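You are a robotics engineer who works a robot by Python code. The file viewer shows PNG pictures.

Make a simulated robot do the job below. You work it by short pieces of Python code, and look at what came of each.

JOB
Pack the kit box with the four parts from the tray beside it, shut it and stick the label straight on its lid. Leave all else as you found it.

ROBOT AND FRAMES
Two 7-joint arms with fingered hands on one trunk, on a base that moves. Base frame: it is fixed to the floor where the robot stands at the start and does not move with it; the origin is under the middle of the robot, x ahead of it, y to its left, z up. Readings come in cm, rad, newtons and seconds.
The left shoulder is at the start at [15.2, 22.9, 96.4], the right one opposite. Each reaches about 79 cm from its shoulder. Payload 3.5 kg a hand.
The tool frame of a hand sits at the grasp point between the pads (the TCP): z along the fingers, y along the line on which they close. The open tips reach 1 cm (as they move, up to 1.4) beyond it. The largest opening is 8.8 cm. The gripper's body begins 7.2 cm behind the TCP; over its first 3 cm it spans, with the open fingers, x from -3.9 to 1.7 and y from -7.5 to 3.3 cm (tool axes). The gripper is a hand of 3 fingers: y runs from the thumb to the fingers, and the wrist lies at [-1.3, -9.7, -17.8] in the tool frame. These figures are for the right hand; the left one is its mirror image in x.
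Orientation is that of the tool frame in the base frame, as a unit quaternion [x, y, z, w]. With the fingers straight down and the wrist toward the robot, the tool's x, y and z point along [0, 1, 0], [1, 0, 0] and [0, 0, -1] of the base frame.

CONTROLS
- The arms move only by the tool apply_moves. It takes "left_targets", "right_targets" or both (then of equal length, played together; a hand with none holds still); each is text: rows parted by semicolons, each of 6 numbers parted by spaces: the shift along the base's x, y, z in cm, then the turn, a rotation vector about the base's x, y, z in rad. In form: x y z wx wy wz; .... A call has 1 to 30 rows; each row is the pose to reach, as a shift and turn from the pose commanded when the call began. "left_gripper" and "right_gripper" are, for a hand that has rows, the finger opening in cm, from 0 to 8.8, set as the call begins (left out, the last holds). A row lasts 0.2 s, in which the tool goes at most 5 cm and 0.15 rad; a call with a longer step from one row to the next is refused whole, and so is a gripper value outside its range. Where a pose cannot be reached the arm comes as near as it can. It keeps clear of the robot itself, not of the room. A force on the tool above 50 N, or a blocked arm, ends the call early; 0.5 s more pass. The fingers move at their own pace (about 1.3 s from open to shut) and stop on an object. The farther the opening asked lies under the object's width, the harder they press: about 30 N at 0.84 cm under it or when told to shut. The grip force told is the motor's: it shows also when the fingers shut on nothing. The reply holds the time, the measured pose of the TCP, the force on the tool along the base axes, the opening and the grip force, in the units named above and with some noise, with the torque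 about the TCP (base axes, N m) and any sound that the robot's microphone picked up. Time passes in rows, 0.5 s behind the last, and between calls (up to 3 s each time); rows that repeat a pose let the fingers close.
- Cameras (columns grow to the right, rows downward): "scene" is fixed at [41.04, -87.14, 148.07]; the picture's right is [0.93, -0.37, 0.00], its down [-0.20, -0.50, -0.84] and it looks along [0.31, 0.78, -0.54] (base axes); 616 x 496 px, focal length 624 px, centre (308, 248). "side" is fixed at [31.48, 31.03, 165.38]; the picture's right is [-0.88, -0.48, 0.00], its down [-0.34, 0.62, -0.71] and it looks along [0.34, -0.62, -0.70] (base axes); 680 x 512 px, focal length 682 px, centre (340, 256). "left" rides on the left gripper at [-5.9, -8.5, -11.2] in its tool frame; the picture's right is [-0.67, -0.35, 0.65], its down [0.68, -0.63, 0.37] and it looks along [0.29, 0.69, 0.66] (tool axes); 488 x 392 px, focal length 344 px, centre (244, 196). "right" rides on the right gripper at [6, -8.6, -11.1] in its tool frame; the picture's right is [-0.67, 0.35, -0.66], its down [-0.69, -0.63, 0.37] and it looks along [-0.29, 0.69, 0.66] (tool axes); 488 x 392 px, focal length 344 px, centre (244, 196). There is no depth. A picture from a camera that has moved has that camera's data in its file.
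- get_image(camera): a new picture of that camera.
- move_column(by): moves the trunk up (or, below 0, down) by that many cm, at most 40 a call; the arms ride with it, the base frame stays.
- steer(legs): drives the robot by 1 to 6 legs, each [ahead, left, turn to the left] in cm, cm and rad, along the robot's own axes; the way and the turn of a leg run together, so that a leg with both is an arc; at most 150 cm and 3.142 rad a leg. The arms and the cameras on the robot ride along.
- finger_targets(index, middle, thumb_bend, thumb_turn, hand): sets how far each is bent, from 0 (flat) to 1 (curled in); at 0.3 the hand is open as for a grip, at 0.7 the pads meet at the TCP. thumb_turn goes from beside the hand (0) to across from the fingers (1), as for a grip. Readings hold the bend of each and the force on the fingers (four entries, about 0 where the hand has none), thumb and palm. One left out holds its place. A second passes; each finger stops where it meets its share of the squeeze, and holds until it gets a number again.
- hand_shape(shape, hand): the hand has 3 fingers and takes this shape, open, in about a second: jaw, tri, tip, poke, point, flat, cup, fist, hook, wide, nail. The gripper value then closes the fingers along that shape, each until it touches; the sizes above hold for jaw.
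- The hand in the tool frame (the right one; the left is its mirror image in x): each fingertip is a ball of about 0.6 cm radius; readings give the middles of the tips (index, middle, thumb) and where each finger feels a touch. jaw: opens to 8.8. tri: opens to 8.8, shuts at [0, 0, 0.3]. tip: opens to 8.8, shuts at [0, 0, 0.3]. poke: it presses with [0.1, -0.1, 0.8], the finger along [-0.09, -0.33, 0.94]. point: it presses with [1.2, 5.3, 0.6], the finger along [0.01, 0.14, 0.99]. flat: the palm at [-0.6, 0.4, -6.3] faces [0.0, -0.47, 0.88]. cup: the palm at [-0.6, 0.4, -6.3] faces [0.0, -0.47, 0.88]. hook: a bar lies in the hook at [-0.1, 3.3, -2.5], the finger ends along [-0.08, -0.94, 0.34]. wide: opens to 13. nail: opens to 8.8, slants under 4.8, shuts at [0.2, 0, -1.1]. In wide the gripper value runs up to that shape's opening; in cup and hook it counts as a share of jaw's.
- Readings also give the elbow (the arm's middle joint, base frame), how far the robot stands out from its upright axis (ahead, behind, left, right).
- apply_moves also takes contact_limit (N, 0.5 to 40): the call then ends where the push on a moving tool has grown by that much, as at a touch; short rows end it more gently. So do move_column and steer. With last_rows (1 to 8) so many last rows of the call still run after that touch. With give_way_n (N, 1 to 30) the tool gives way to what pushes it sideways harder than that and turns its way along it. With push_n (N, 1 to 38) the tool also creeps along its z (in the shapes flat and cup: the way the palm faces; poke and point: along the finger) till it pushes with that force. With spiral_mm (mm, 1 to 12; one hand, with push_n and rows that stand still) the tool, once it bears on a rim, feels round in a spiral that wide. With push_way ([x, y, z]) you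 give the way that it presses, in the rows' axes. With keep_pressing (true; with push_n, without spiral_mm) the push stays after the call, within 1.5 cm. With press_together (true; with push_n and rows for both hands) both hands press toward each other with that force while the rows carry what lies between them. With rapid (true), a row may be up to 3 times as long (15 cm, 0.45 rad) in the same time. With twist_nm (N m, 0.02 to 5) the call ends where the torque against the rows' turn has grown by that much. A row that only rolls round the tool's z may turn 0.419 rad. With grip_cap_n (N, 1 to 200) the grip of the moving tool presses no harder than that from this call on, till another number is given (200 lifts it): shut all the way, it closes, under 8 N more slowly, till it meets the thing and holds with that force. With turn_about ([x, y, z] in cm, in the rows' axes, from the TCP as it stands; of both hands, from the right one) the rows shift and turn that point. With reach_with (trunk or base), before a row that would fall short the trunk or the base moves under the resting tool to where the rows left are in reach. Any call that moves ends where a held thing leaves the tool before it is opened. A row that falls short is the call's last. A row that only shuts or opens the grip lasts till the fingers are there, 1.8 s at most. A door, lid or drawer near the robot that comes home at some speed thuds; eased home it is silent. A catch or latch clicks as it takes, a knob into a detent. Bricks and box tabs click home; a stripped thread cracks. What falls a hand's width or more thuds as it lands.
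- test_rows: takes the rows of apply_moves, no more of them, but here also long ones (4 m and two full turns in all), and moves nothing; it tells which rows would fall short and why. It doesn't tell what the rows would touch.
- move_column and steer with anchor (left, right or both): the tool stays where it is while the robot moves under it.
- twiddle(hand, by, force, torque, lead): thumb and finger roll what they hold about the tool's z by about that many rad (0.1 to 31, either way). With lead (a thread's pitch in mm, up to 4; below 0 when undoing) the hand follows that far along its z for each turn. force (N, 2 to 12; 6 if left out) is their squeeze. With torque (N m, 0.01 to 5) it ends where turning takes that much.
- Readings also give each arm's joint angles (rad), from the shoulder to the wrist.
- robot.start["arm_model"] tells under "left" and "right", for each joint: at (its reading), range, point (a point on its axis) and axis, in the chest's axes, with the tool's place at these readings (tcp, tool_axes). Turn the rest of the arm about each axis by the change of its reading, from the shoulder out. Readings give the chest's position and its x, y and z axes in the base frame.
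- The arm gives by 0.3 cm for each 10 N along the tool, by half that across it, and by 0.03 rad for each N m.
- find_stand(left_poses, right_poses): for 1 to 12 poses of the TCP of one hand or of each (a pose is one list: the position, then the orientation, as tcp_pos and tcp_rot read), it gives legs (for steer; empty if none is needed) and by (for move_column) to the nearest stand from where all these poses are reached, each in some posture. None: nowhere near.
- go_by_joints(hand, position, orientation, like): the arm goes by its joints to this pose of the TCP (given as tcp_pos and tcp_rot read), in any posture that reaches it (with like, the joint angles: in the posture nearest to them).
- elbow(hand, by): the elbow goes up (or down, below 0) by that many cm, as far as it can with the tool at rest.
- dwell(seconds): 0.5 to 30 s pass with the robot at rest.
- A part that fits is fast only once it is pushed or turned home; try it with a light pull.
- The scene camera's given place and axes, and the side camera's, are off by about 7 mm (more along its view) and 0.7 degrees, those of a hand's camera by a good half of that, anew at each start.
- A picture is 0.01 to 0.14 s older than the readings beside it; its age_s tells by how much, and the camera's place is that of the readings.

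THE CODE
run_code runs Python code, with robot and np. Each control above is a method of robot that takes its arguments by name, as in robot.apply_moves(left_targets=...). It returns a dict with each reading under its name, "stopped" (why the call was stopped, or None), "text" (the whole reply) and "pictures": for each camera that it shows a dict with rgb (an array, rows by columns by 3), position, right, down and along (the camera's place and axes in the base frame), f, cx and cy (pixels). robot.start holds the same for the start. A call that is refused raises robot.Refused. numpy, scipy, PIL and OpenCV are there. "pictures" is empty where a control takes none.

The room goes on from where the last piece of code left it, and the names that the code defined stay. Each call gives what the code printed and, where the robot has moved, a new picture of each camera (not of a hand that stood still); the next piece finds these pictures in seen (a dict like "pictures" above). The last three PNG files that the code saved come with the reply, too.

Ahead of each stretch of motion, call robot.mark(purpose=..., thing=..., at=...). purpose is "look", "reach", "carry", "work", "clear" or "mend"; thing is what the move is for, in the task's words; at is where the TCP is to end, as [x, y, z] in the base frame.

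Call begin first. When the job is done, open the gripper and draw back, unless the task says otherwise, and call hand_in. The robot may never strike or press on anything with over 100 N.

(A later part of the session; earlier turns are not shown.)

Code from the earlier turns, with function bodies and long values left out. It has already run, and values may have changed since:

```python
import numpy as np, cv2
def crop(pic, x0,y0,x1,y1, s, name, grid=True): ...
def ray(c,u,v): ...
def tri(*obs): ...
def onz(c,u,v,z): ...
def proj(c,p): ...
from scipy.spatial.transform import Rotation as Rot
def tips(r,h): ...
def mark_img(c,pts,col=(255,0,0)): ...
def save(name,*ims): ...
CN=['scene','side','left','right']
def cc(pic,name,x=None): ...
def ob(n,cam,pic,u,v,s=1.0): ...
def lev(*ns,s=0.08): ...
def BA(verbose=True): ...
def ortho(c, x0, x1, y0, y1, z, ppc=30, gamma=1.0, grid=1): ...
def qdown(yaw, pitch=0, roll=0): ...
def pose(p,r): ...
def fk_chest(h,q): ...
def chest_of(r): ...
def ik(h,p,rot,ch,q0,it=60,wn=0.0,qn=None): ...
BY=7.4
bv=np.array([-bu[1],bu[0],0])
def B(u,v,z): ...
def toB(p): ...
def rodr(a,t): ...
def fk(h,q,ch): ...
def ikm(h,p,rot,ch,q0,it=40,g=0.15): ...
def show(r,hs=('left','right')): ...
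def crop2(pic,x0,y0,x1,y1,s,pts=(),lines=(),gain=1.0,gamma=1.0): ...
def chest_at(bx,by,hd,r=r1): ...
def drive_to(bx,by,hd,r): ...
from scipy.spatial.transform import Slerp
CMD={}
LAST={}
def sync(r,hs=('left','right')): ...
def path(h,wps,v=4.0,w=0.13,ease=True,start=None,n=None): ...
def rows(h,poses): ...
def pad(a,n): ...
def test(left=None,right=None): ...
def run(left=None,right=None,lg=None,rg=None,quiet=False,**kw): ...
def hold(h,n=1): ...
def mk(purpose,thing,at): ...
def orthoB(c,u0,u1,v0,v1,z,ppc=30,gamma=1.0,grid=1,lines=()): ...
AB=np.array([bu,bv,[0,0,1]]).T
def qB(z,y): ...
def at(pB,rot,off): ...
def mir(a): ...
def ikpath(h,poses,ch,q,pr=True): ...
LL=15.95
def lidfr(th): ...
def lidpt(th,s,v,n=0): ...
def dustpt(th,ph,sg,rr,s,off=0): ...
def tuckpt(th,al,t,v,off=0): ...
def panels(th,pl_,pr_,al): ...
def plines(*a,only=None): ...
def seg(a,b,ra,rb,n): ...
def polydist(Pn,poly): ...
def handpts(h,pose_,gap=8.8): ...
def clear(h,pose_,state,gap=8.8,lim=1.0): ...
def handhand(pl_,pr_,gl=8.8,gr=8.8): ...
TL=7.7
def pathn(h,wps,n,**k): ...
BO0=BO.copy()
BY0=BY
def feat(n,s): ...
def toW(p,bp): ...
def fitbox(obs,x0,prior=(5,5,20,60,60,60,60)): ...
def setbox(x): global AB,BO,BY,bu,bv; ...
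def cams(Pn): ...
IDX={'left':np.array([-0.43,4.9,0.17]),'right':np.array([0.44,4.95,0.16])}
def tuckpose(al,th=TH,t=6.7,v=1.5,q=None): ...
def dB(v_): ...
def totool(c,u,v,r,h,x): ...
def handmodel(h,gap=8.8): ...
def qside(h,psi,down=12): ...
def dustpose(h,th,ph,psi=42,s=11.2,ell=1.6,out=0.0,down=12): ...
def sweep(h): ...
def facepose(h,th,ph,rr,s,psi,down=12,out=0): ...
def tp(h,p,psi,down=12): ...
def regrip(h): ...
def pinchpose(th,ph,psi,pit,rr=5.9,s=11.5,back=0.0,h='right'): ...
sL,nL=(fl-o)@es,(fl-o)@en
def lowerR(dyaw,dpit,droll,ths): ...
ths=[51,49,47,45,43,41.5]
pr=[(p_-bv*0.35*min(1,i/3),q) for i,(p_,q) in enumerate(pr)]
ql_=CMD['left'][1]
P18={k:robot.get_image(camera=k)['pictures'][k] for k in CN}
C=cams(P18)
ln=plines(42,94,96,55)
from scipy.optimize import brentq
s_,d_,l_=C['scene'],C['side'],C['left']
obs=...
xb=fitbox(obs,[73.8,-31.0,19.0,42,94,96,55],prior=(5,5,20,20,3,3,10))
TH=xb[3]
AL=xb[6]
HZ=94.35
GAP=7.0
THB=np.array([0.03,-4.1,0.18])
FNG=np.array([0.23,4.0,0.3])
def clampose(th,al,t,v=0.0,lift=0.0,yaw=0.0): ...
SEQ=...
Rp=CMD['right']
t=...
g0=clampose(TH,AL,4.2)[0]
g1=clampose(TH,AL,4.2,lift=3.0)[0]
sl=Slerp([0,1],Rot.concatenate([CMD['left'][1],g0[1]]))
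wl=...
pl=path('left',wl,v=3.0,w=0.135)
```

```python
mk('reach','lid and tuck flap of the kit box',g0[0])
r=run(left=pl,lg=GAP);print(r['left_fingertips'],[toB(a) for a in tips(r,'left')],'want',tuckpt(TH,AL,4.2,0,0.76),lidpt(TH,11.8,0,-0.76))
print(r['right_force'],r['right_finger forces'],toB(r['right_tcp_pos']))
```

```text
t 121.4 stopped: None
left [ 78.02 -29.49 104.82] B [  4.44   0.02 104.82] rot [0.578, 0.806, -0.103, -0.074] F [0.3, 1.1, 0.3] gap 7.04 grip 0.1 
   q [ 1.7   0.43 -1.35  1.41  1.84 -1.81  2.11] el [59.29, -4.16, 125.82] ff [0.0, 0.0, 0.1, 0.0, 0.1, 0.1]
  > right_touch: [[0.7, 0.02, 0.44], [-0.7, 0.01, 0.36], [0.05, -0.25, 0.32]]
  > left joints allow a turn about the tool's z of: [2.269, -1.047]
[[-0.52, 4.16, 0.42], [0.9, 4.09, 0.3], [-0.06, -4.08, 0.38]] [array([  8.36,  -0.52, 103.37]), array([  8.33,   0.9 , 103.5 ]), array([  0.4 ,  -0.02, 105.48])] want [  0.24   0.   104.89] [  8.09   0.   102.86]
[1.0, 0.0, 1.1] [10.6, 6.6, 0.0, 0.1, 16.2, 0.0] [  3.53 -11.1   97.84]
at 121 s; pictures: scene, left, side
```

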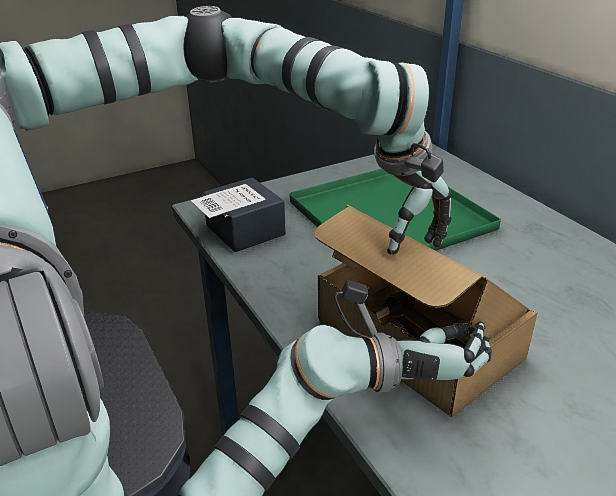

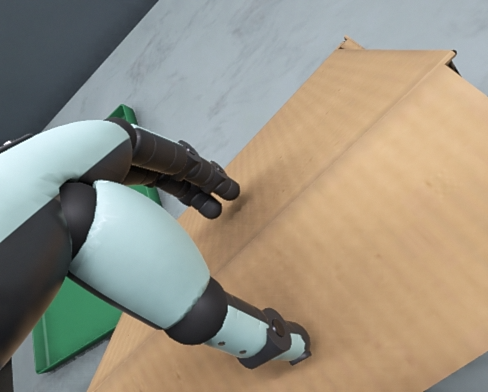

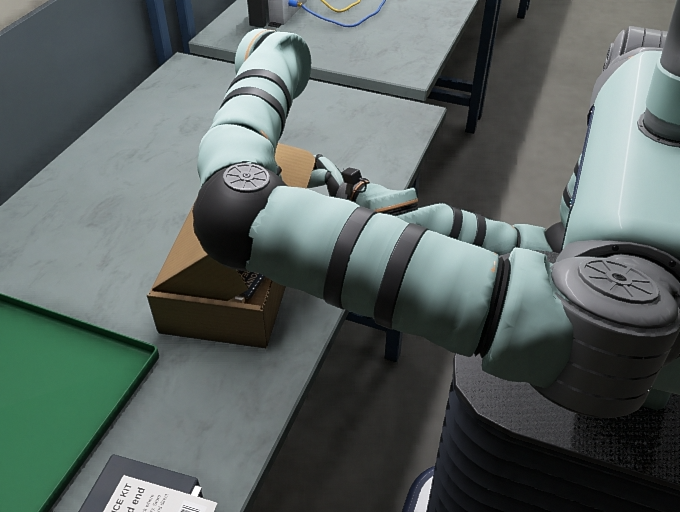

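```python
r19=LAST['r'];P19={k:robot.get_image(camera=k)['pictures'][k] for k in CN};C=cams(P19)
save('a.png',crop2(C['scene'],300,180,570,440,3.5,gamma=0.7))
save('b.png',crop2(C['side'],130,130,340,360,4,gamma=0.7))
save('c.png',crop2(C['right'],0,60,420,392,2.4,gamma=0.55))
```

```text
at 121 s; pictures: a.png, b.png, c.png
```

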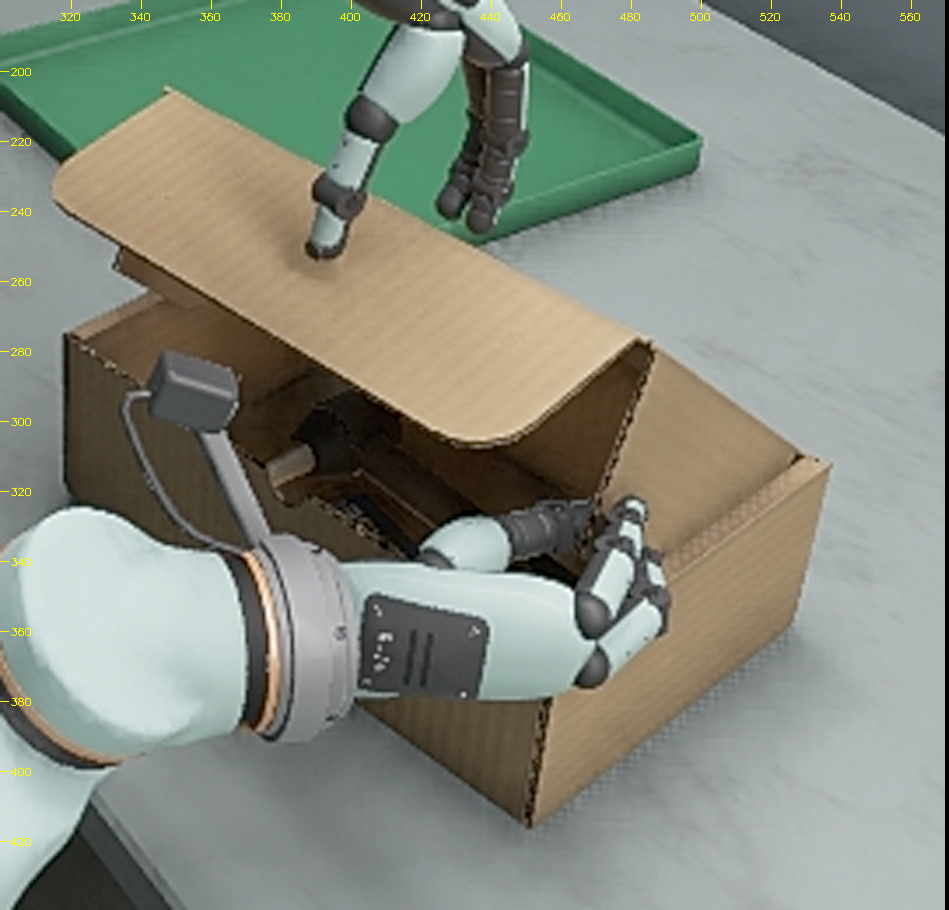

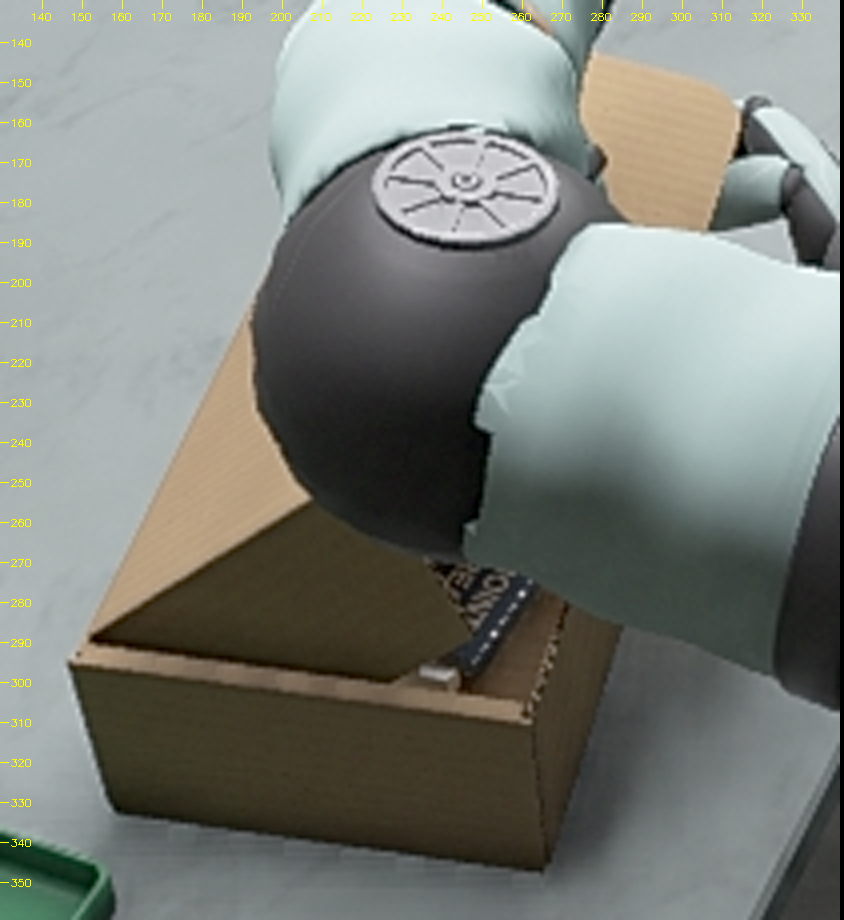

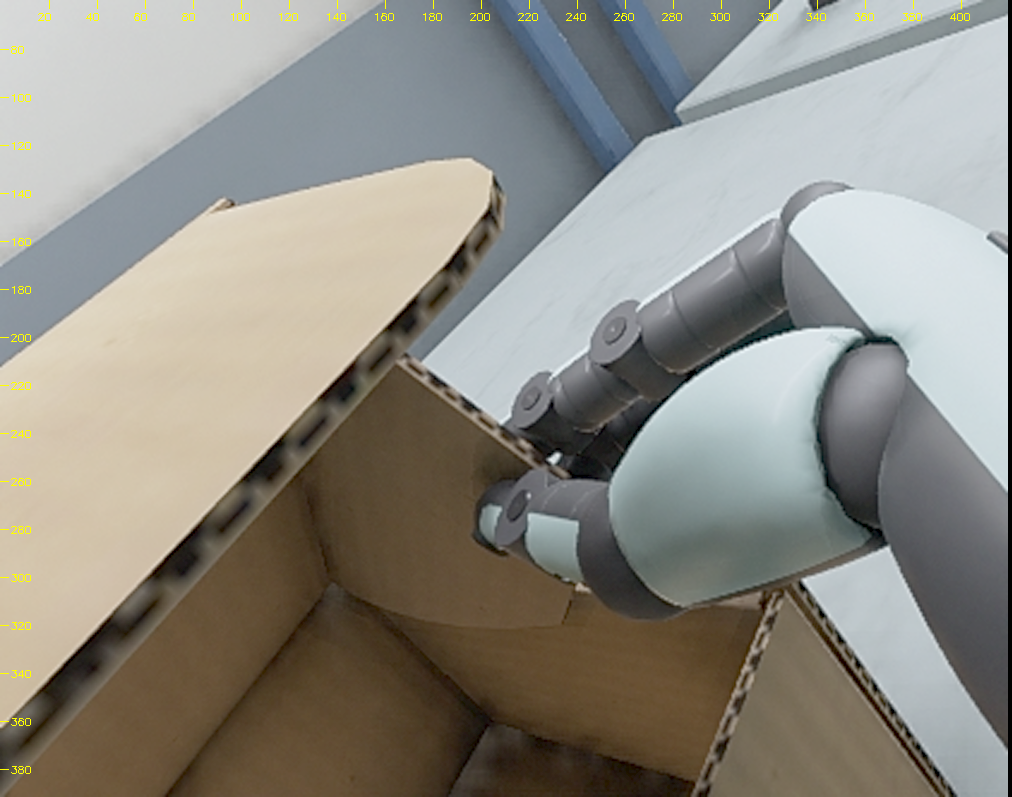

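```python
def fitbox2(obs,x0,**k):
    global HZ
    h=HZ;HZ=94.62
    try: return fitbox(obs,x0,**k)
    finally: HZ=h
s_,d_=C['scene'],C['side']
obs=[(s_,'FLt',318,275),(s_,'FLb',318.3,319.5),(s_,'FRb',451,416),(s_,'BRt',537,312.5),(s_,'BRb',526.5,358.5),(s_,'lidR',486,277.5),(s_,'lidL',347.3,205),(s_,'flapL',332.5,255.5),(s_,'tuckedge',400,288.5),
(d_,'FLb',266,347),(d_,'BLb',158,332.5),(d_,'BLt',147,295),(d_,'FLt',262,310),(d_,'flapL',248,288),(d_,'tuckedge',309,181)]
xb=fitbox2(obs,[73.7,-30.0,18.5,42,90,90,55],prior=(5,5,20,20,5,3,10));setbox(xb);TH=xb[3];AL=xb[6]
THB=np.array([-0.06,-4.08,0.36]);FNG=np.array([0.2,4.13,0.37])
g=clampose(TH-0.8,AL+1,4.2,v=-0.3)[0];print(toB(g[0]),toB(CMD['left'][0]))
mk('work','lid of the kit box',g[0])
r=run(left=path('left',[g],v=0.5,ease=False),contact_limit=3.0)
qR=CMD['right'][1];pR=CMD['right'][0]
mk('clear','side flap of the kit box',B(-4,-22,103))
r=run(right=hold('right',1),rg=1.8);print(r['left_force'],r['left_finger forces'])
qw=qB((0.55,0.45,-0.7),(0.45,-0.85,0))
sr=Slerp([0,1],Rot.concatenate([qR,qw]))
pr=path('right',[(pR+dB([-3.2,-0.6,0.2]),qR),(pR+dB([-7,-5,1.2]),sr(0.3)),(B(-4,-23,103),qw)],v=3.0)
for b in pr: print(toB(b[0]),clear('right',b,(TH-1,90,90,AL+1),gap=1.8,lim=1.0),round(handhand(g,b,GAP,1.8),1))
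test(right=pr)
```

```text
fit x,y,yaw,theta,phiL,phiR,alpha [ 73.62 -29.86  18.76  42.05  88.49  90.    53.19] rms 0.55 max 1.4
[  4.09  -0.24 104.01] [  4.23  -1.12 104.52]
t 122.4 stopped: None
left [ 77.57 -28.77 104.33] B [  4.09  -0.24 104.33] rot [0.576, 0.808, -0.099, -0.075] F [-0.3, -0.3, -1.4] gap 7.04 grip 0.1 
   q [ 1.68  0.45 -1.36  1.45  1.83 -1.81  2.13] el [59.1, -3.46, 125.74] ff [0.0, 0.0, 0.0, 0.0, 0.0, 0.0]
  > right_touch: [[0.76, 0.09, 0.43], [-0.68, -0.01, 0.34], [0.17, -0.23, 0.22]]
  > left joints allow a turn about the tool's z of: [2.269, -1.047]
t 123.9 stopped: None
right [ 80.77 -40.27  97.81] B [  3.42 -12.16  97.81] rot [0.735, 0.187, 0.635, -0.149] F [0.1, -0.7, 0.4] gap 1.86 grip 0.0 
   q [ 0.07 -0.02 -0.35  1.94 -0.79 -0.94  2.63] el [35.87, -53.2, 91.61] ff [0.0, 0.0, 0.0, 0.0, 0.0, 0.0]
  > left_mean force: [0.02, -0.1, 0.38]
  > left_touch: [-, -, [0.02, -3.9, 0.79]]
  > right_mean force: [0.08, -0.28, 0.77]
  > right joints allow a turn about the tool's z of: [0.175, -4.538]
[0.3, 0.3, 1.0] [0.0, 0.1, 0.1, 0.1, 0.4, 0.0]
[  1.54 -12.41  98.02] {'thumb/dustR': 0.3} 8.6
[ -1.04 -13.65  98.3 ] {} 11.6
[ -2.99 -15.82  98.75] {} 12.3
[ -4.05 -17.9   99.38] {} 12.5
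[ -4.55 -19.53 100.11] {} 12.5
[ -4.81 -20.99 100.97] {} 12.4
[ -4.67 -22.19 101.95] {} 12.2
[ -4.27 -22.78 102.66] {} 11.9
[ -4. -23. 103.] {} 11.7
test: every row is in reach
right fingertips at the last pose, as now bent (base frame): [[78.9, -53.2, 102.9], [78.2, -53.9, 101.9], [76.2, -51.6, 102.9]]
at 124 s; pictures: scene, right, left, side
```

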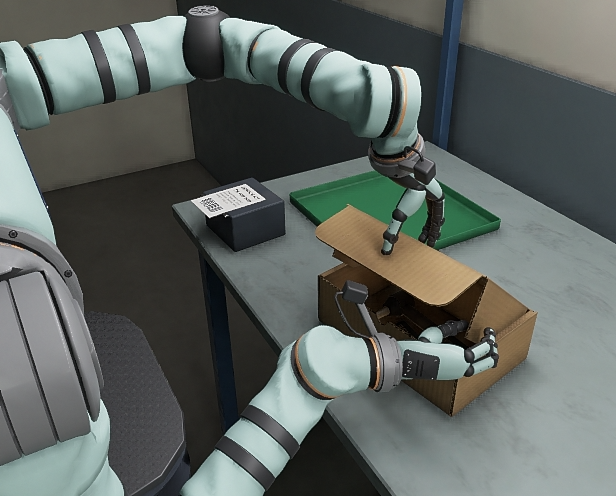

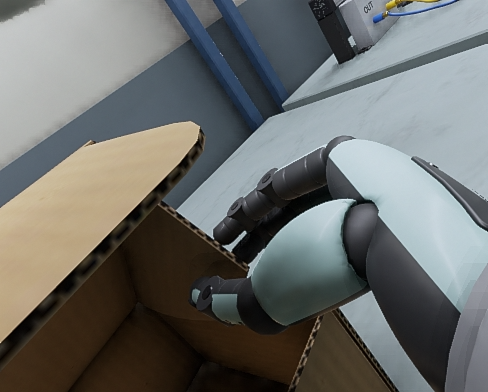

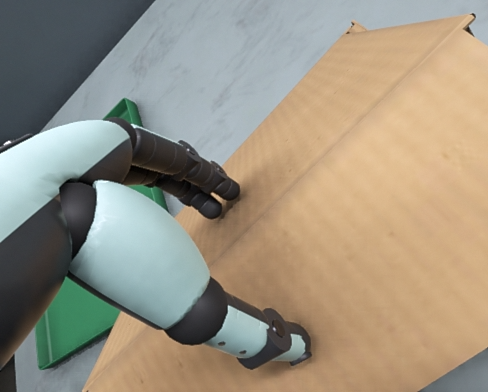

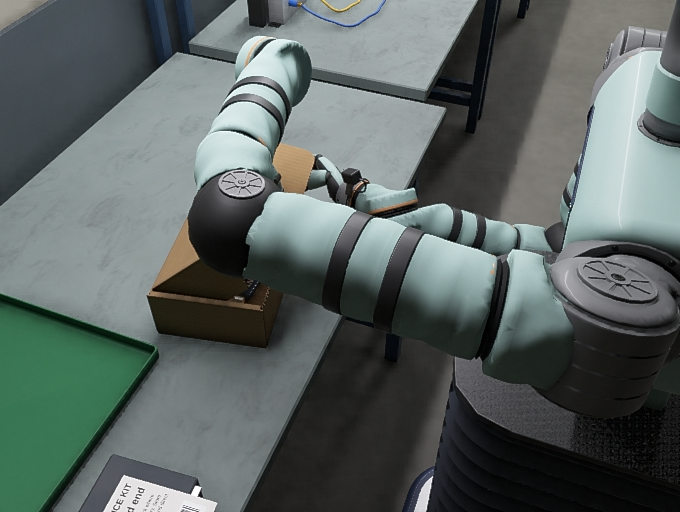

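```python
pr=path('right',[(pR+dB([-3.2,-0.4,0.2]),qR),(pR+dB([-6.5,-6,1.4]),sr(0.3)),(B(-1,-29,102.5),qw)],v=3.2)
SEQ=[(40.5,58,4.3),(39.5,65,4.4),(38.5,73,4.6),(37.3,81,4.8),(36,89,5.0),(34.7,97,5.2),(33.5,104,5.3),(32.5,110,5.4)]
pl=hold('left',3)+[clampose(*a,v=-0.2)[0] for a in SEQ]
n=max(len(pl),len(pr));stl=[(TH,AL)]*3+[a[:2] for a in SEQ]
worst=9
for s_,a,b in zip(stl+[stl[-1]]*9,pad(pl,n),pad(pr,n)):
    c=clear('right',b,(s_[0],90,90,s_[1]),gap=1.8,lim=1.5);print(s_,c,round(handhand(a,b,GAP,1.8),1));worst=min([worst]+[v for k,v in c.items() if 'dustR' not in k])
t=robot.test_rows(left_targets=rows('left',pad(pl,n)),right_targets=rows('right',pad(pr,n)))['text'].split('\n')[0];print(t)
if t.startswith('every') and worst>0.8:
    mk('work','tuck flap of the kit box',pl[-1][0])
    r=run(left=pl,right=pr);print([toB(a) for a in tips(r,'left')],'want',tuckpt(32.5,110,5.4,0,0.76),np.array(r['left_force'])@AB)
```

```text
(np.float64(42.05292726460142), np.float64(53.18645813725742)) {'fing/dustR': 1.3, 'thumb/dustR': 0.4} 8.7
(np.float64(42.05292726460142), np.float64(53.18645813725742)) {} 11.4
(np.float64(42.05292726460142), np.float64(53.18645813725742)) {} 11.9
(40.5, 58) {} 11.6
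(39.5, 65) {} 11.0
(38.5, 73) {} 11.1
(37.3, 81) {} 12.5
(36, 89) {} 14.2
(34.7, 97) {} 15.4
(33.5, 104) {} 15.8
(32.5, 110) {} 16.1
every row is in reach
t 127.3 stopped: None
left [ 78.25 -28.59  99.73] B [ 4.8  -0.29 99.73] rot [0.578, 0.805, 0.11, 0.077] F [-1.7, -1.8, 1.2] gap 6.88 grip 0.1 
   q [ 1.66  0.39 -1.61  1.7   1.31 -1.9   2.6 ] el [59.79, -4.95, 124.21] ff [0.1, 0.1, 0.1, 0.1, 2.5, 0.1]
right [ 82.03 -57.48 102.48] B [ -0.92 -28.86 102.48] rot [0.835, 0.39, 0.326, -0.211] F [-0.2, -0.3, 0.1] gap 1.92 grip 0.1 
   q [ 0.26  0.85  0.02  2.09  1.04 -1.49  1.99] el [44.58, -76.0, 102.95] ff [0.0, 0.0, 0.1, 0.1, 0.0, 0.0]
  > left_touch: [-, -, [-0.02, -3.88, 0.64]]
  > left joints allow a turn about the tool's z of: [1.396, -0.349]
  > right joints allow a turn about the tool's z of: [0.698, -0.873]
[array([  8.92,  -0.82, 100.43]), array([  8.82,   0.6 , 100.53]), array([ 0.85, -0.32, 98.5 ])] want [ 0.94  0.   97.81] [-2.19 -1.16  1.2 ]
at 127 s; pictures: scene, right, left, side
```

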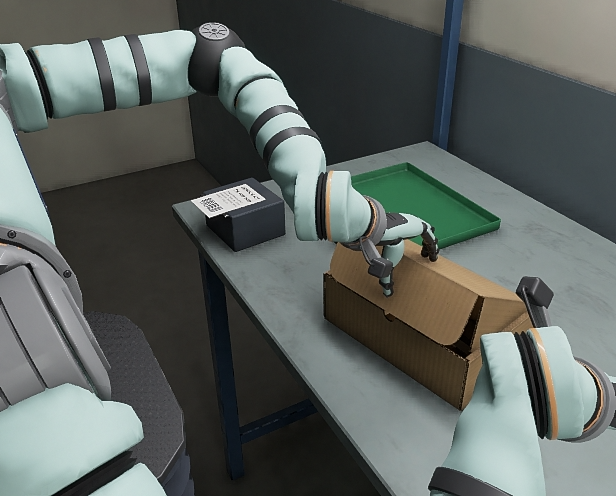

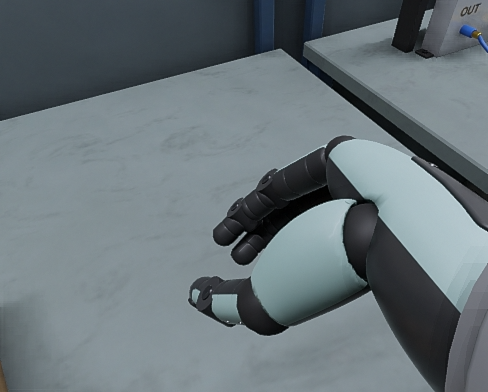

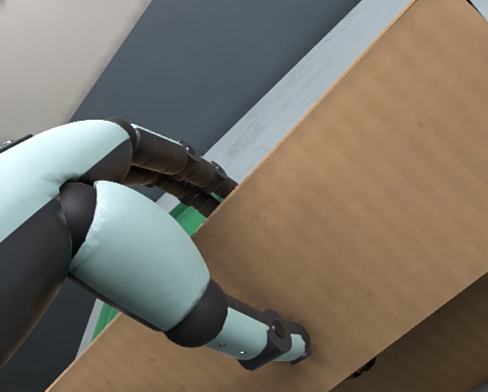

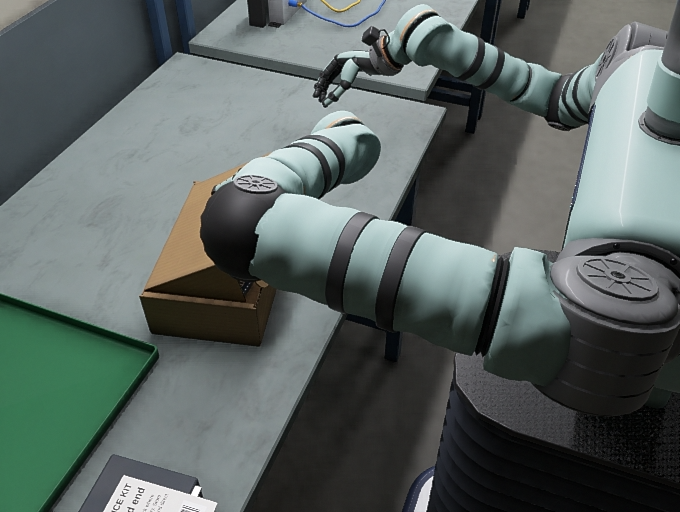

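```python
r20=LAST['r'];P20={k:robot.get_image(camera=k)['pictures'][k] for k in CN};C=cams(P20)
save('a.png',crop2(C['scene'],310,220,550,430,4.5,gamma=0.6))
save('b.png',crop2(C['side'],130,160,300,360,5,gamma=0.6))
save('c.png',crop2(C['left'],200,150,488,392,3.4,gamma=0.55))
```

```text
at 127 s; pictures: a.png, b.png, c.png
```

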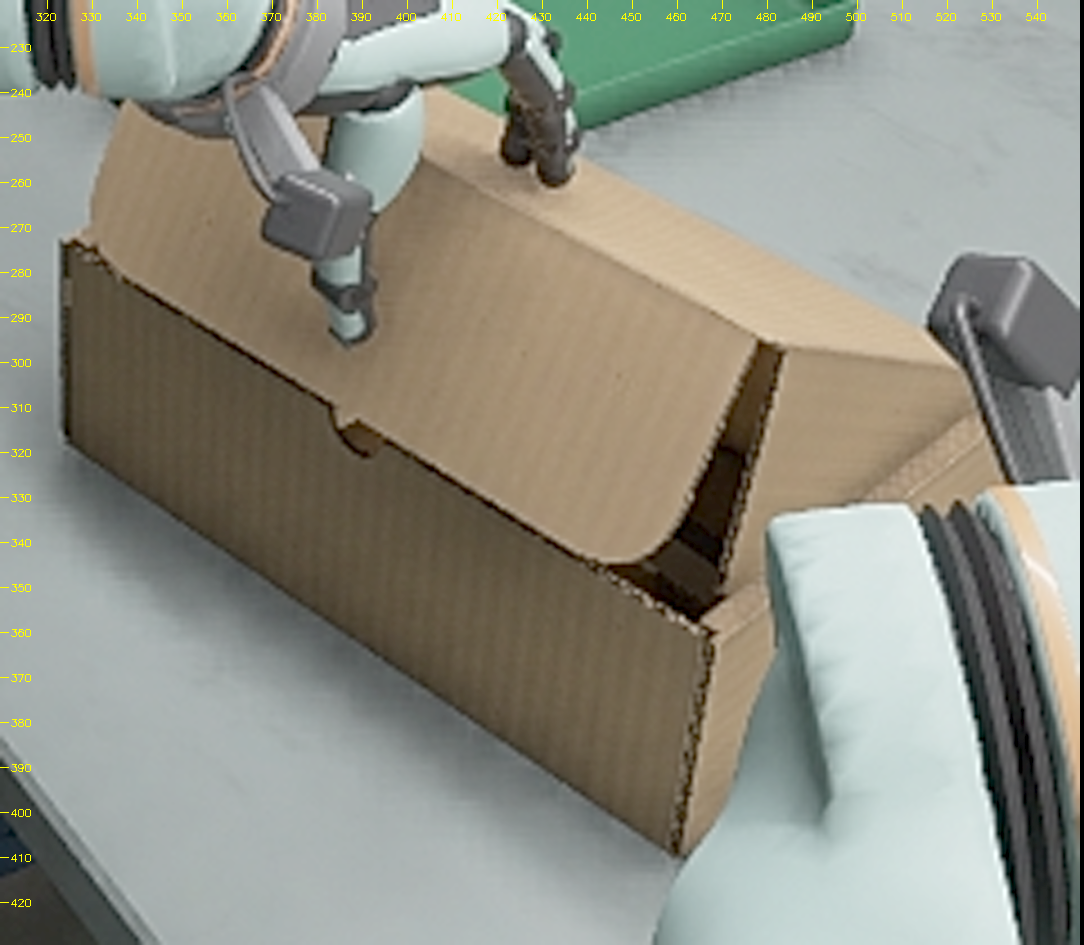

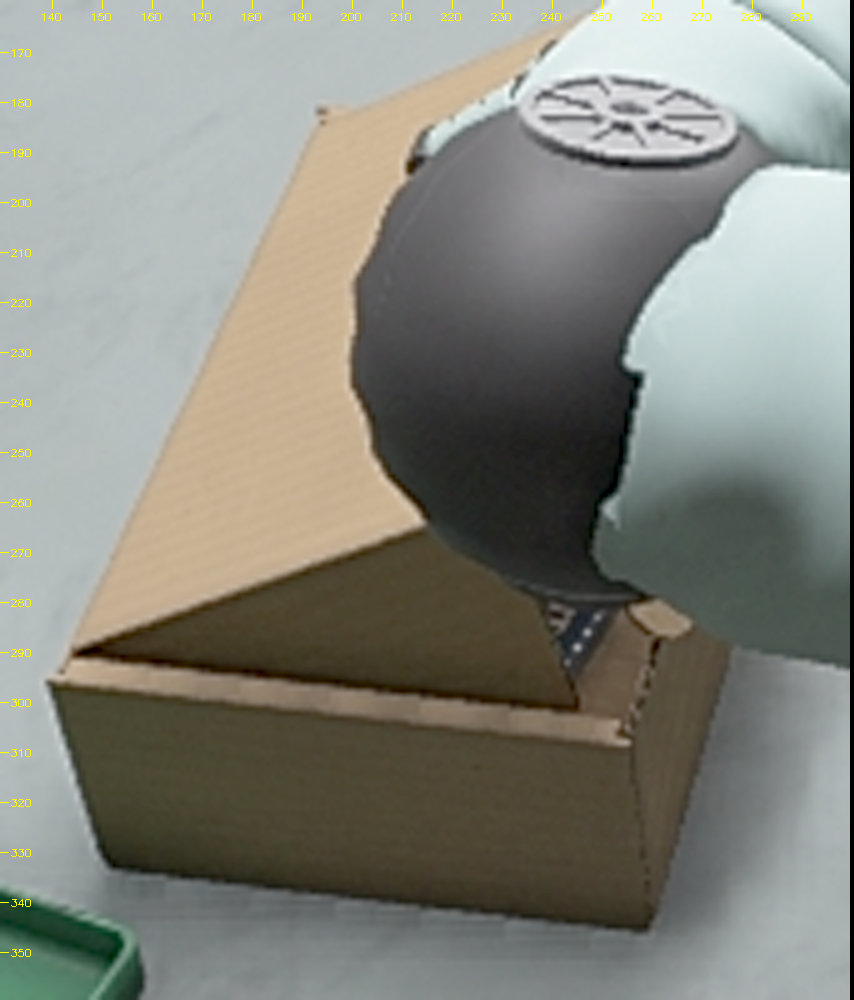

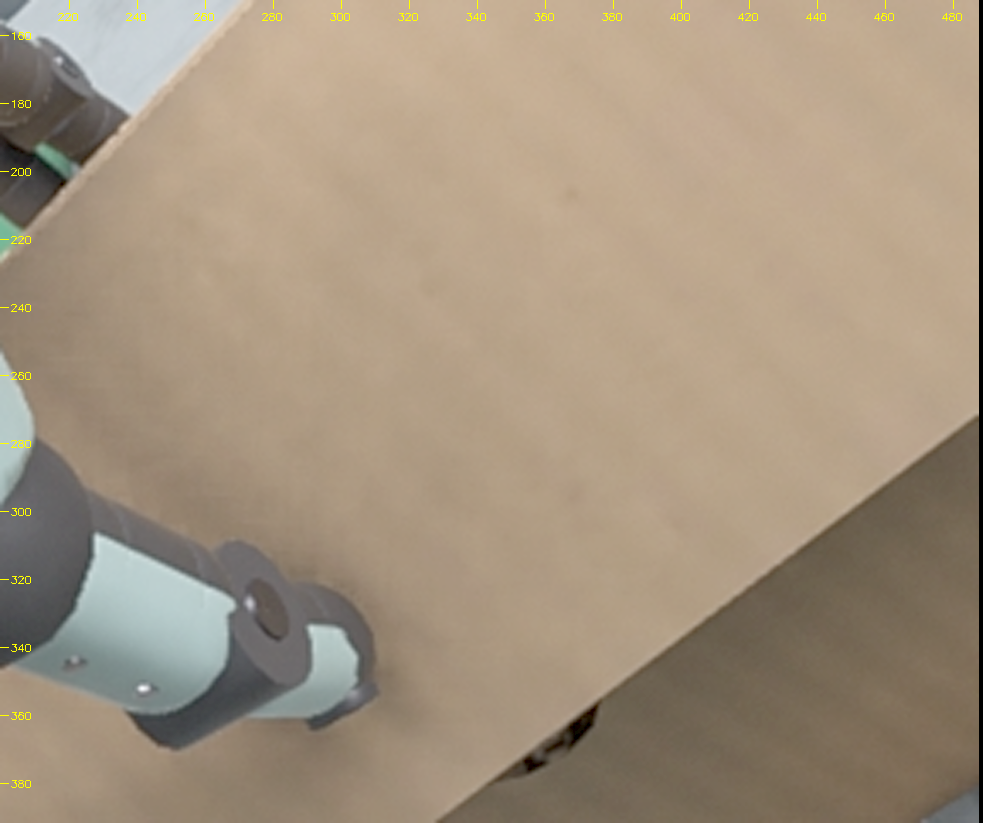

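```python
s_,d_,l_=C['scene'],C['side'],C['left']
obs=[(s_,'FLt',323.5,273),(s_,'FLb',324.3,317.5),(s_,'FRb',460.3,410),(s_,'FRt',468.3,360.5),(s_,'lidR',483.3,296),(s_,'flapR',470,350),(s_,'tuckedge',360,295),(s_,'tuckedge',420,331.5),(s_,'crease',430,269.5),(s_,'tsideR',470,311),
(d_,'FLb',259.3,345.5),(d_,'BLb',150.7,332.5),(d_,'BLt',139.5,295.5),(d_,'FLt',255.5,308.5),(d_,'BRt',193,181),(d_,'flapL',245,301)]
xb=fitbox2(obs,[74.8,-29.5,20,33,90,90,98],prior=(5,5,20,20,2,2,20));setbox(xb);TH=xb[3];AL=xb[6]
print('tip',tuckpt(TH,AL,TL,0),'box centre from start',toW((8.2,0,0),xb)-toW((8.2,0,0),[BO0[0],BO0[1],BY0]))
tt=[toB(a) for a in tips(r20,'left')];o,es,en=lidfr(TH)
print('fingers s,n',[((a-o)@es,(a-o)@en) for a in tt[:2]],tt)
a=np.radians(AL);cr=lidpt(TH,LL,0);et=np.cos(a)*es+np.sin(a)*en;eo=np.sin(a)*es-np.cos(a)*en
print('thumb t,off',(tt[2]-cr)@et,(tt[2]-cr)@eo)
save('a.png',crop2(s_,310,220,550,430,4.5,gamma=0.6,lines=plines(TH,90,90,AL,only=('tuck','front','lid'))))
save('c.png',crop2(l_,100,0,488,392,2.4,gamma=0.55,lines=plines(TH,90,90,AL,only=('tuck','front'))))
```

```text
fit x,y,yaw,theta,phiL,phiR,alpha [ 74.99 -29.51  20.62  30.55  89.98  89.26  88.8 ] rms 0.56 max 1.4
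tip [-1.49  0.   95.91] box centre from start [2.64 1.87 0.  ]
fingers s,n [(np.float64(10.69191213498435), np.float64(-0.7503501827118534)), (np.float64(10.78747001758498), np.float64(-0.8119035416672785))] [array([  7.47,  -0.95, 100.43]), array([  7.42,   0.47, 100.53]), array([-0.57, -0.19, 98.5 ])]
thumb t,off 5.017338900046071 0.5820484360979151
at 127 s; pictures: a.png, c.png
```

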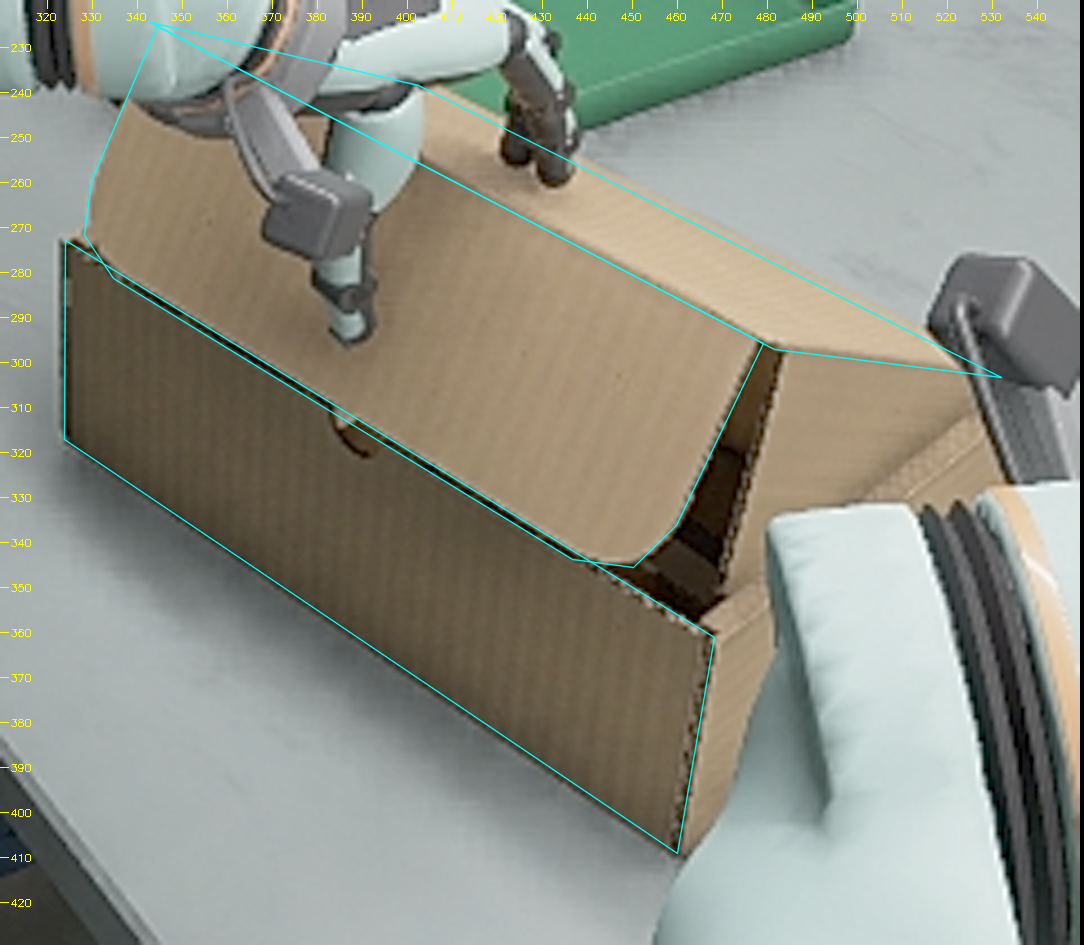

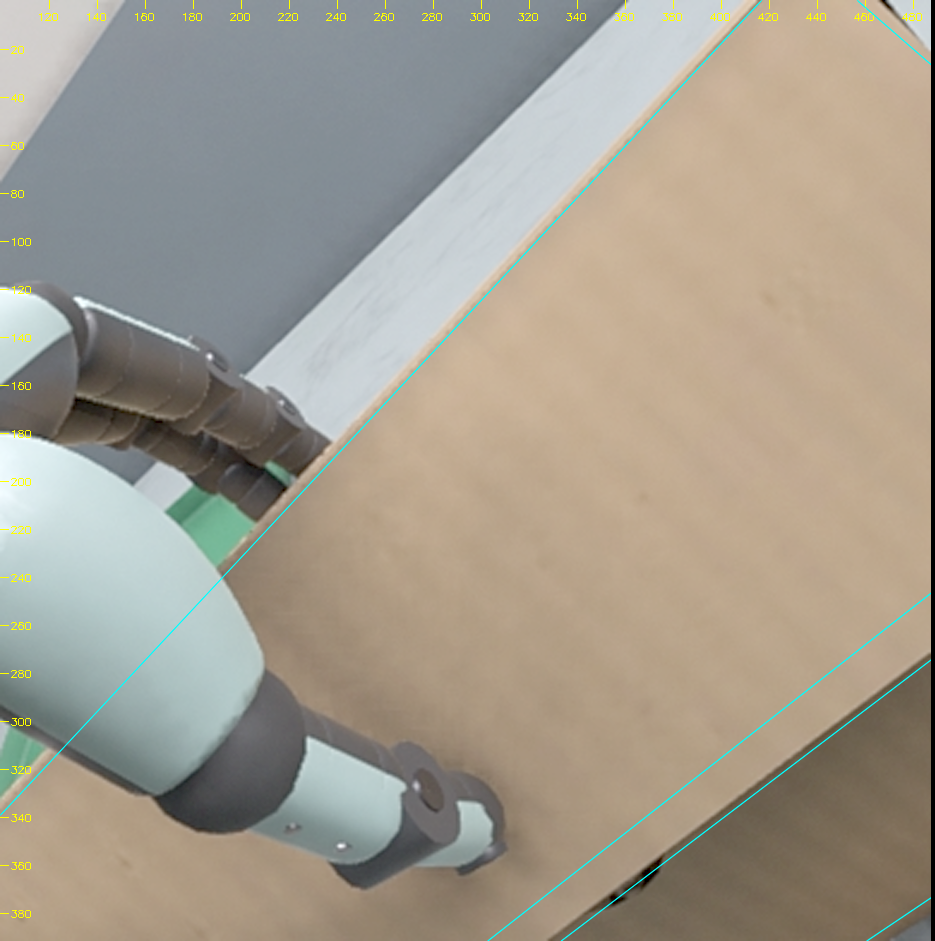

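```python
ch=chest_of(r20);qR0=np.array(r20['right_joint angles'])
TIPC=np.array([-0.15,0.0,0.3])
best=[]
for yaw in (25,40,55,70):
  for pit in (10,22,34):
    q=qdown(BY+yaw,pit);ps=(at(lidpt(TH,1.9,-4.5,-1.05),q,TIPC),q)
    qq=ikpath('right',[('',ps[0]+[0,0,7],q),('',ps[0],q)],ch,qR0,pr=False);_,e,mg,el=ikm('right',ps[0],q,ch,qq,it=10)
    print(yaw,pit,qq,round(e,2),round(mg,2),clear('right',ps,(TH,90,90,AL),gap=0.4,lim=1),round(handhand(CMD['left'],ps,GAP,0.4),1),(q*CMD['right'][1].inv()).magnitude().round(2))
```

```text
Traceback (most recent call last):
  File "code78", line 9, in <module>
    print(yaw,pit,qq,round(e,2),round(mg,2),clear('right',ps,(TH,90,90,AL),gap=0.4,lim=1),round(handhand(CMD['left'],ps,GAP,0.4),1),(q*CMD['right'][1].inv()).magnitude().round(2))
                                                                                                                                    ^^^^^^^^^^^^^^^^^^^^^^^^^^^^^^^^^^^^^^^^^^^
AttributeError: 'float' object has no attribute 'round'
at 127 s; pictures: none, as the robot has not moved
```

```python
for yaw in (25,40,55,70):
  for pit in (10,22,34):
    q=qdown(BY+yaw,pit);ps=(at(lidpt(TH,1.9,-4.5,-1.05),q,TIPC),q)
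    qq=ikpath('right',[('',ps[0]+[0,0,7],q),('',ps[0],q)],ch,qR0,pr=False);_,e,mg,el=ikm('right',ps[0],q,ch,qq,it=10)
    print(yaw,pit,qq,round(e,2),round(mg,2),clear('right',ps,(TH,90,90,AL),gap=0.4,lim=1),round(handhand(CMD['left'],ps,GAP,0.4),1),round((q*CMD['right'][1].inv()).magnitude(),2))
```

```text
25 10 [ 1.06  0.45 -0.71  1.21  1.2  -1.08  0.35] 0.0 0.85 {'fing/lid': 0.7, 'thumb/lid': -0.1} 0.0 1.61
25 22 [ 0.97  0.53 -0.77  1.34  1.06 -0.77  0.34] 0.0 0.93 {'fing/lid': 0.8, 'thumb/lid': -0.2, 'wrist/lid': 1.0, 'wrist/tuck': 1.0, 'cam/lid': -0.4, 'cam/tuck': -0.4} 1.9 1.57
25 34 [ 0.92  0.6  -0.87  1.39  0.79 -0.42  0.46] 0.0 1.01 {'fing/lid': 0.9, 'thumb/lid': -0.5, 'palm/lid': -0.7, 'palm/dustR': -0.4, 'palm/tuck': -0.1, 'wrist/lid': -2.2, 'wrist/dustR': -1.9, 'wrist/tuck': -2.2, 'cam/lid': 0.2, 'cam/tuck': -0.9} 2.2 1.56
40 10 [ 1.09  0.42 -0.65  1.05  1.51 -1.12 -0.12] 0.0 0.83 {'fing/lid': 0.6, 'thumb/lid': -0.0} 3.1 1.83
40 22 [ 0.99  0.5  -0.68  1.16  1.58 -0.84 -0.29] 0.0 0.9 {'fing/lid': 0.7, 'thumb/lid': -0.2, 'cam/lid': -0.6, 'cam/tuck': -0.6} 4.9 1.78
40 34 [ 0.94  0.57 -0.78  1.2   1.85 -0.53 -0.65] 0.0 0.97 {'fing/lid': 0.8, 'thumb/lid': -0.3, 'palm/lid': 0.4, 'palm/dustR': 0.4, 'wrist/lid': -0.1, 'wrist/dustR': -0.1, 'wrist/tuck': 0.3, 'cam/lid': -0.4, 'cam/dustR': 0.5, 'cam/tuck': -1.4} 6.1 1.75
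55 10 [ 1.17  0.36 -0.58  0.79  1.79 -1.29 -0.53] 0.0 0.76 {'fing/lid': 0.5, 'thumb/lid': 0.0} 6.2 2.06
55 22 [ 1.07  0.4  -0.54  0.87  1.93 -1.14 -0.72] 0.0 0.8 {'fing/lid': 0.6, 'thumb/lid': -0.1, 'cam/lid': -0.7, 'cam/dustR': -0.4, 'cam/tuck': -0.7} 6.9 2.0
55 34 [ 0.99  0.4  -0.5   0.87  2.14 -1.06 -0.98] 0.0 0.72 {'fing/lid': 0.6, 'thumb/lid': -0.2, 'cam/lid': -0.5, 'cam/dustR': -1.3, 'cam/tuck': -0.9} 6.8 1.96
70 10 [ 1.36  0.24 -0.53  0.31  2.03 -1.51 -0.95] 0.53 0.23 {'fing/lid': 0.3, 'thumb/lid': 0.1} 6.7 2.29
70 22 [ 1.32  0.25 -0.45  0.26  2.19 -1.52 -1.1 ] 0.55 0.23 {'fing/lid': 0.4, 'thumb/lid': -0.0} 6.7 2.23
70 34 [ 1.35  0.22 -0.24  0.03  2.29 -1.61 -1.31] 1.35 0.0 {'fing/lid': 0.5, 'thumb/lid': -0.2} 6.7 2.18
at 127 s; pictures: none, as the robot has not moved
```

```python
res=[]
for roll in (25,38,50):
  for yaw in (-25,-10,5):
    for pit in (0,15):
        q=Rot.from_euler('z',BY+yaw,degrees=True)*Rot.from_euler('x',roll,degrees=True)*qdown(0,pit)
        ps=(at(lidpt(TH,1.9,-5.5,-1.05),q,TIPC),q)
        c=clear('right',ps,(TH,90,90,AL),gap=0.4,lim=1.5)
        if any(v<0.8 for k,v in c.items() if k not in('fing/lid','thumb/lid')): continue
        qq=ikpath('right',[('',ps[0]+[0,0,7],q),('',ps[0],q)],ch,qR0,pr=False);_,e,mg,el=ikm('right',ps[0],q,ch,qq,it=10)
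        print(roll,yaw,pit,(AB.T@q.as_matrix())[:,2],qq,round(e,2),round(mg,2),c,round(handhand(CMD['left'],ps,GAP,0.4),1),round((q*CMD['right'][1].inv()).magnitude(),2))
```

```text
25 -25 0 [ 0.18  0.38 -0.91] [ 0.99  0.4  -0.63  1.3   0.9  -1.33  1.5 ] 0.0 0.8 {'fing/lid': 0.3, 'thumb/lid': 0.1} 1.8 0.7
25 -10 0 [ 0.07  0.42 -0.91] [ 1.01  0.41 -0.58  1.2   1.12 -1.22  1.07] 0.0 0.82 {'fing/lid': 0.4, 'thumb/lid': 0.1} 2.1 0.93
25 5 0 [-0.04  0.42 -0.91] [ 1.06  0.4  -0.54  1.03  1.39 -1.21  0.62] 0.0 0.8 {'fing/lid': 0.5, 'thumb/lid': 0.1} 3.6 1.17
25 5 15 [ 0.22  0.43 -0.88] [ 0.91  0.47 -0.6   1.3   1.08 -0.92  0.78] 0.0 0.87 {'fing/lid': 0.6, 'thumb/lid': -0.1, 'wrist/lid': 1.0, 'wrist/dustR': 1.1, 'wrist/tuck': 1.1} 1.3 1.07
38 -25 0 [ 0.26  0.56 -0.79] [ 0.88  0.41 -0.53  1.34  0.9  -1.12  1.42] 0.0 0.81 {'fing/lid': 0.2, 'thumb/lid': 0.1, 'wrist/lid': 0.8, 'wrist/dustR': 0.9, 'wrist/tuck': 0.8} 2.1 0.61
38 -10 0 [ 0.11  0.61 -0.79] [ 0.93  0.41 -0.49  1.18  1.24 -1.07  0.93] 0.0 0.81 {'fing/lid': 0.3, 'thumb/lid': 0.1} 4.0 0.86
38 5 0 [-0.05  0.61 -0.79] [ 1.03  0.38 -0.44  0.92  1.59 -1.18  0.47] 0.0 0.78 {'fing/lid': 0.4, 'thumb/lid': 0.1} 6.1 1.12
38 5 15 [ 0.21  0.61 -0.76] [ 0.86  0.45 -0.51  1.22  1.3  -0.83  0.62] 0.0 0.85 {'fing/lid': 0.5, 'thumb/lid': -0.1, 'palm/lid': 1.2, 'palm/dustR': 1.2, 'wrist/lid': 0.8, 'wrist/dustR': 0.8, 'wrist/tuck': 1.1} 3.7 0.98
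50 -10 0 [ 0.13  0.75 -0.64] [ 0.87  0.39 -0.4   1.13  1.42 -0.96  0.76] 0.0 0.79 {'fing/lid': 0.2, 'thumb/lid': 0.1, 'thumb/dustR': 1.4} 5.9 0.85
50 5 0 [-0.07  0.76 -0.64] [ 1.02  0.34 -0.33  0.77  1.79 -1.19  0.32] 0.0 0.74 {'fing/lid': 0.3, 'thumb/lid': 0.1} 7.9 1.11
at 127 s; pictures: none, as the robot has not moved
```

```python
qh=Rot.from_euler('z',BY-12,degrees=True)*Rot.from_euler('x',44,degrees=True)*qdown(0,0)
def hp(n_,s=1.9,v=-5.5): return (at(lidpt(TH,s,v,-n_),qh,TIPC),qh)
sr=Slerp([0,1],Rot.concatenate([CMD['right'][1],qh]))
pr=path('right',[(B(9,-19,102),sr(0.6)),(hp(1.7)[0]+dB([0.3,-2,2.5]),qh),hp(1.7)],v=3.5)
w=min([9]+[v for b in pr for k,v in clear('right',b,(TH,90,90,AL),gap=1.0,lim=3).items()]);print(w,min(handhand(CMD['left'],b,GAP,1) for b in pr))
t=robot.test_rows(right_targets=rows('right',pr+[hp(0.4)]))['text'].split('\n')[0];print(t)
if t.startswith('every') and w>0.3:
    mk('reach','kit box',hp(1.0)[0])
    r=run(right=pr,rg=0.4)
    r=run(right=path('right',[hp(0.3)],v=0.3,ease=False),contact_limit=4.0);print([toB(a) for a in tips(r,'right')],np.array(r['right_force'])@AB,r['left_finger forces'])
```

```text
0.6 4.888720977252685
every row is in reach
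t 130.7 stopped: None
right [ 91.51 -29.36  97.08] B [15.51 -5.68 97.08] rot [0.602, 0.704, 0.243, -0.288] F [0.5, -0.4, -0.4] gap 0.55 grip 0.1 
   q [ 0.89  0.4  -0.42  1.19  1.28 -1.03  0.91] el [59.62, -58.75, 105.28] ff [0.0, 0.0, 0.1, 0.1, 0.0, 0.0]
  > left_touch: [-, -, [-0.02, -3.83, 0.62]]
  > right joints allow a turn about the tool's z of: [1.396, -0.873]
right resync; off by 0.82 cm 0.009 rad
t 132.2 stopped: stopped in row 5 (right hand): the force on the tool changed by as much as was asked; the commanded pose now lies on the row's line, as far along as the tool got
right [ 91.37 -29.39  96.48] B [15.37 -5.66 96.48] rot [0.603, 0.703, 0.243, -0.288] F [1.6, 0.2, 2.5] gap 0.46 grip 0.1 
   q [ 0.88  0.4  -0.42  1.2   1.27 -1.02  0.91] el [59.37, -58.41, 104.63] ff [0.0, 0.0, 0.1, 0.0, 2.6, 0.1]
  > left_touch: [-, -, [-0.04, -3.8, 0.65]]
  > right_touch: [-, -, [-0.4, -0.9, 0.91]]
  > right joints allow a turn about the tool's z of: [1.396, -1.047]
  > stopped in row 5 (right hand): the force on the tool changed by as much as was asked; the commanded pose now lies on the row's line, as far along as the tool got
[array([16.2 , -5.3 , 96.62]), array([16.1 , -6.24, 95.62]), array([14.69, -5.32, 96.4 ])] [ 1.57 -0.38  2.5 ] [0.0, 0.0, 0.1, 0.0, 2.7, 0.0]
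at 132 s; pictures: scene, right, side
```

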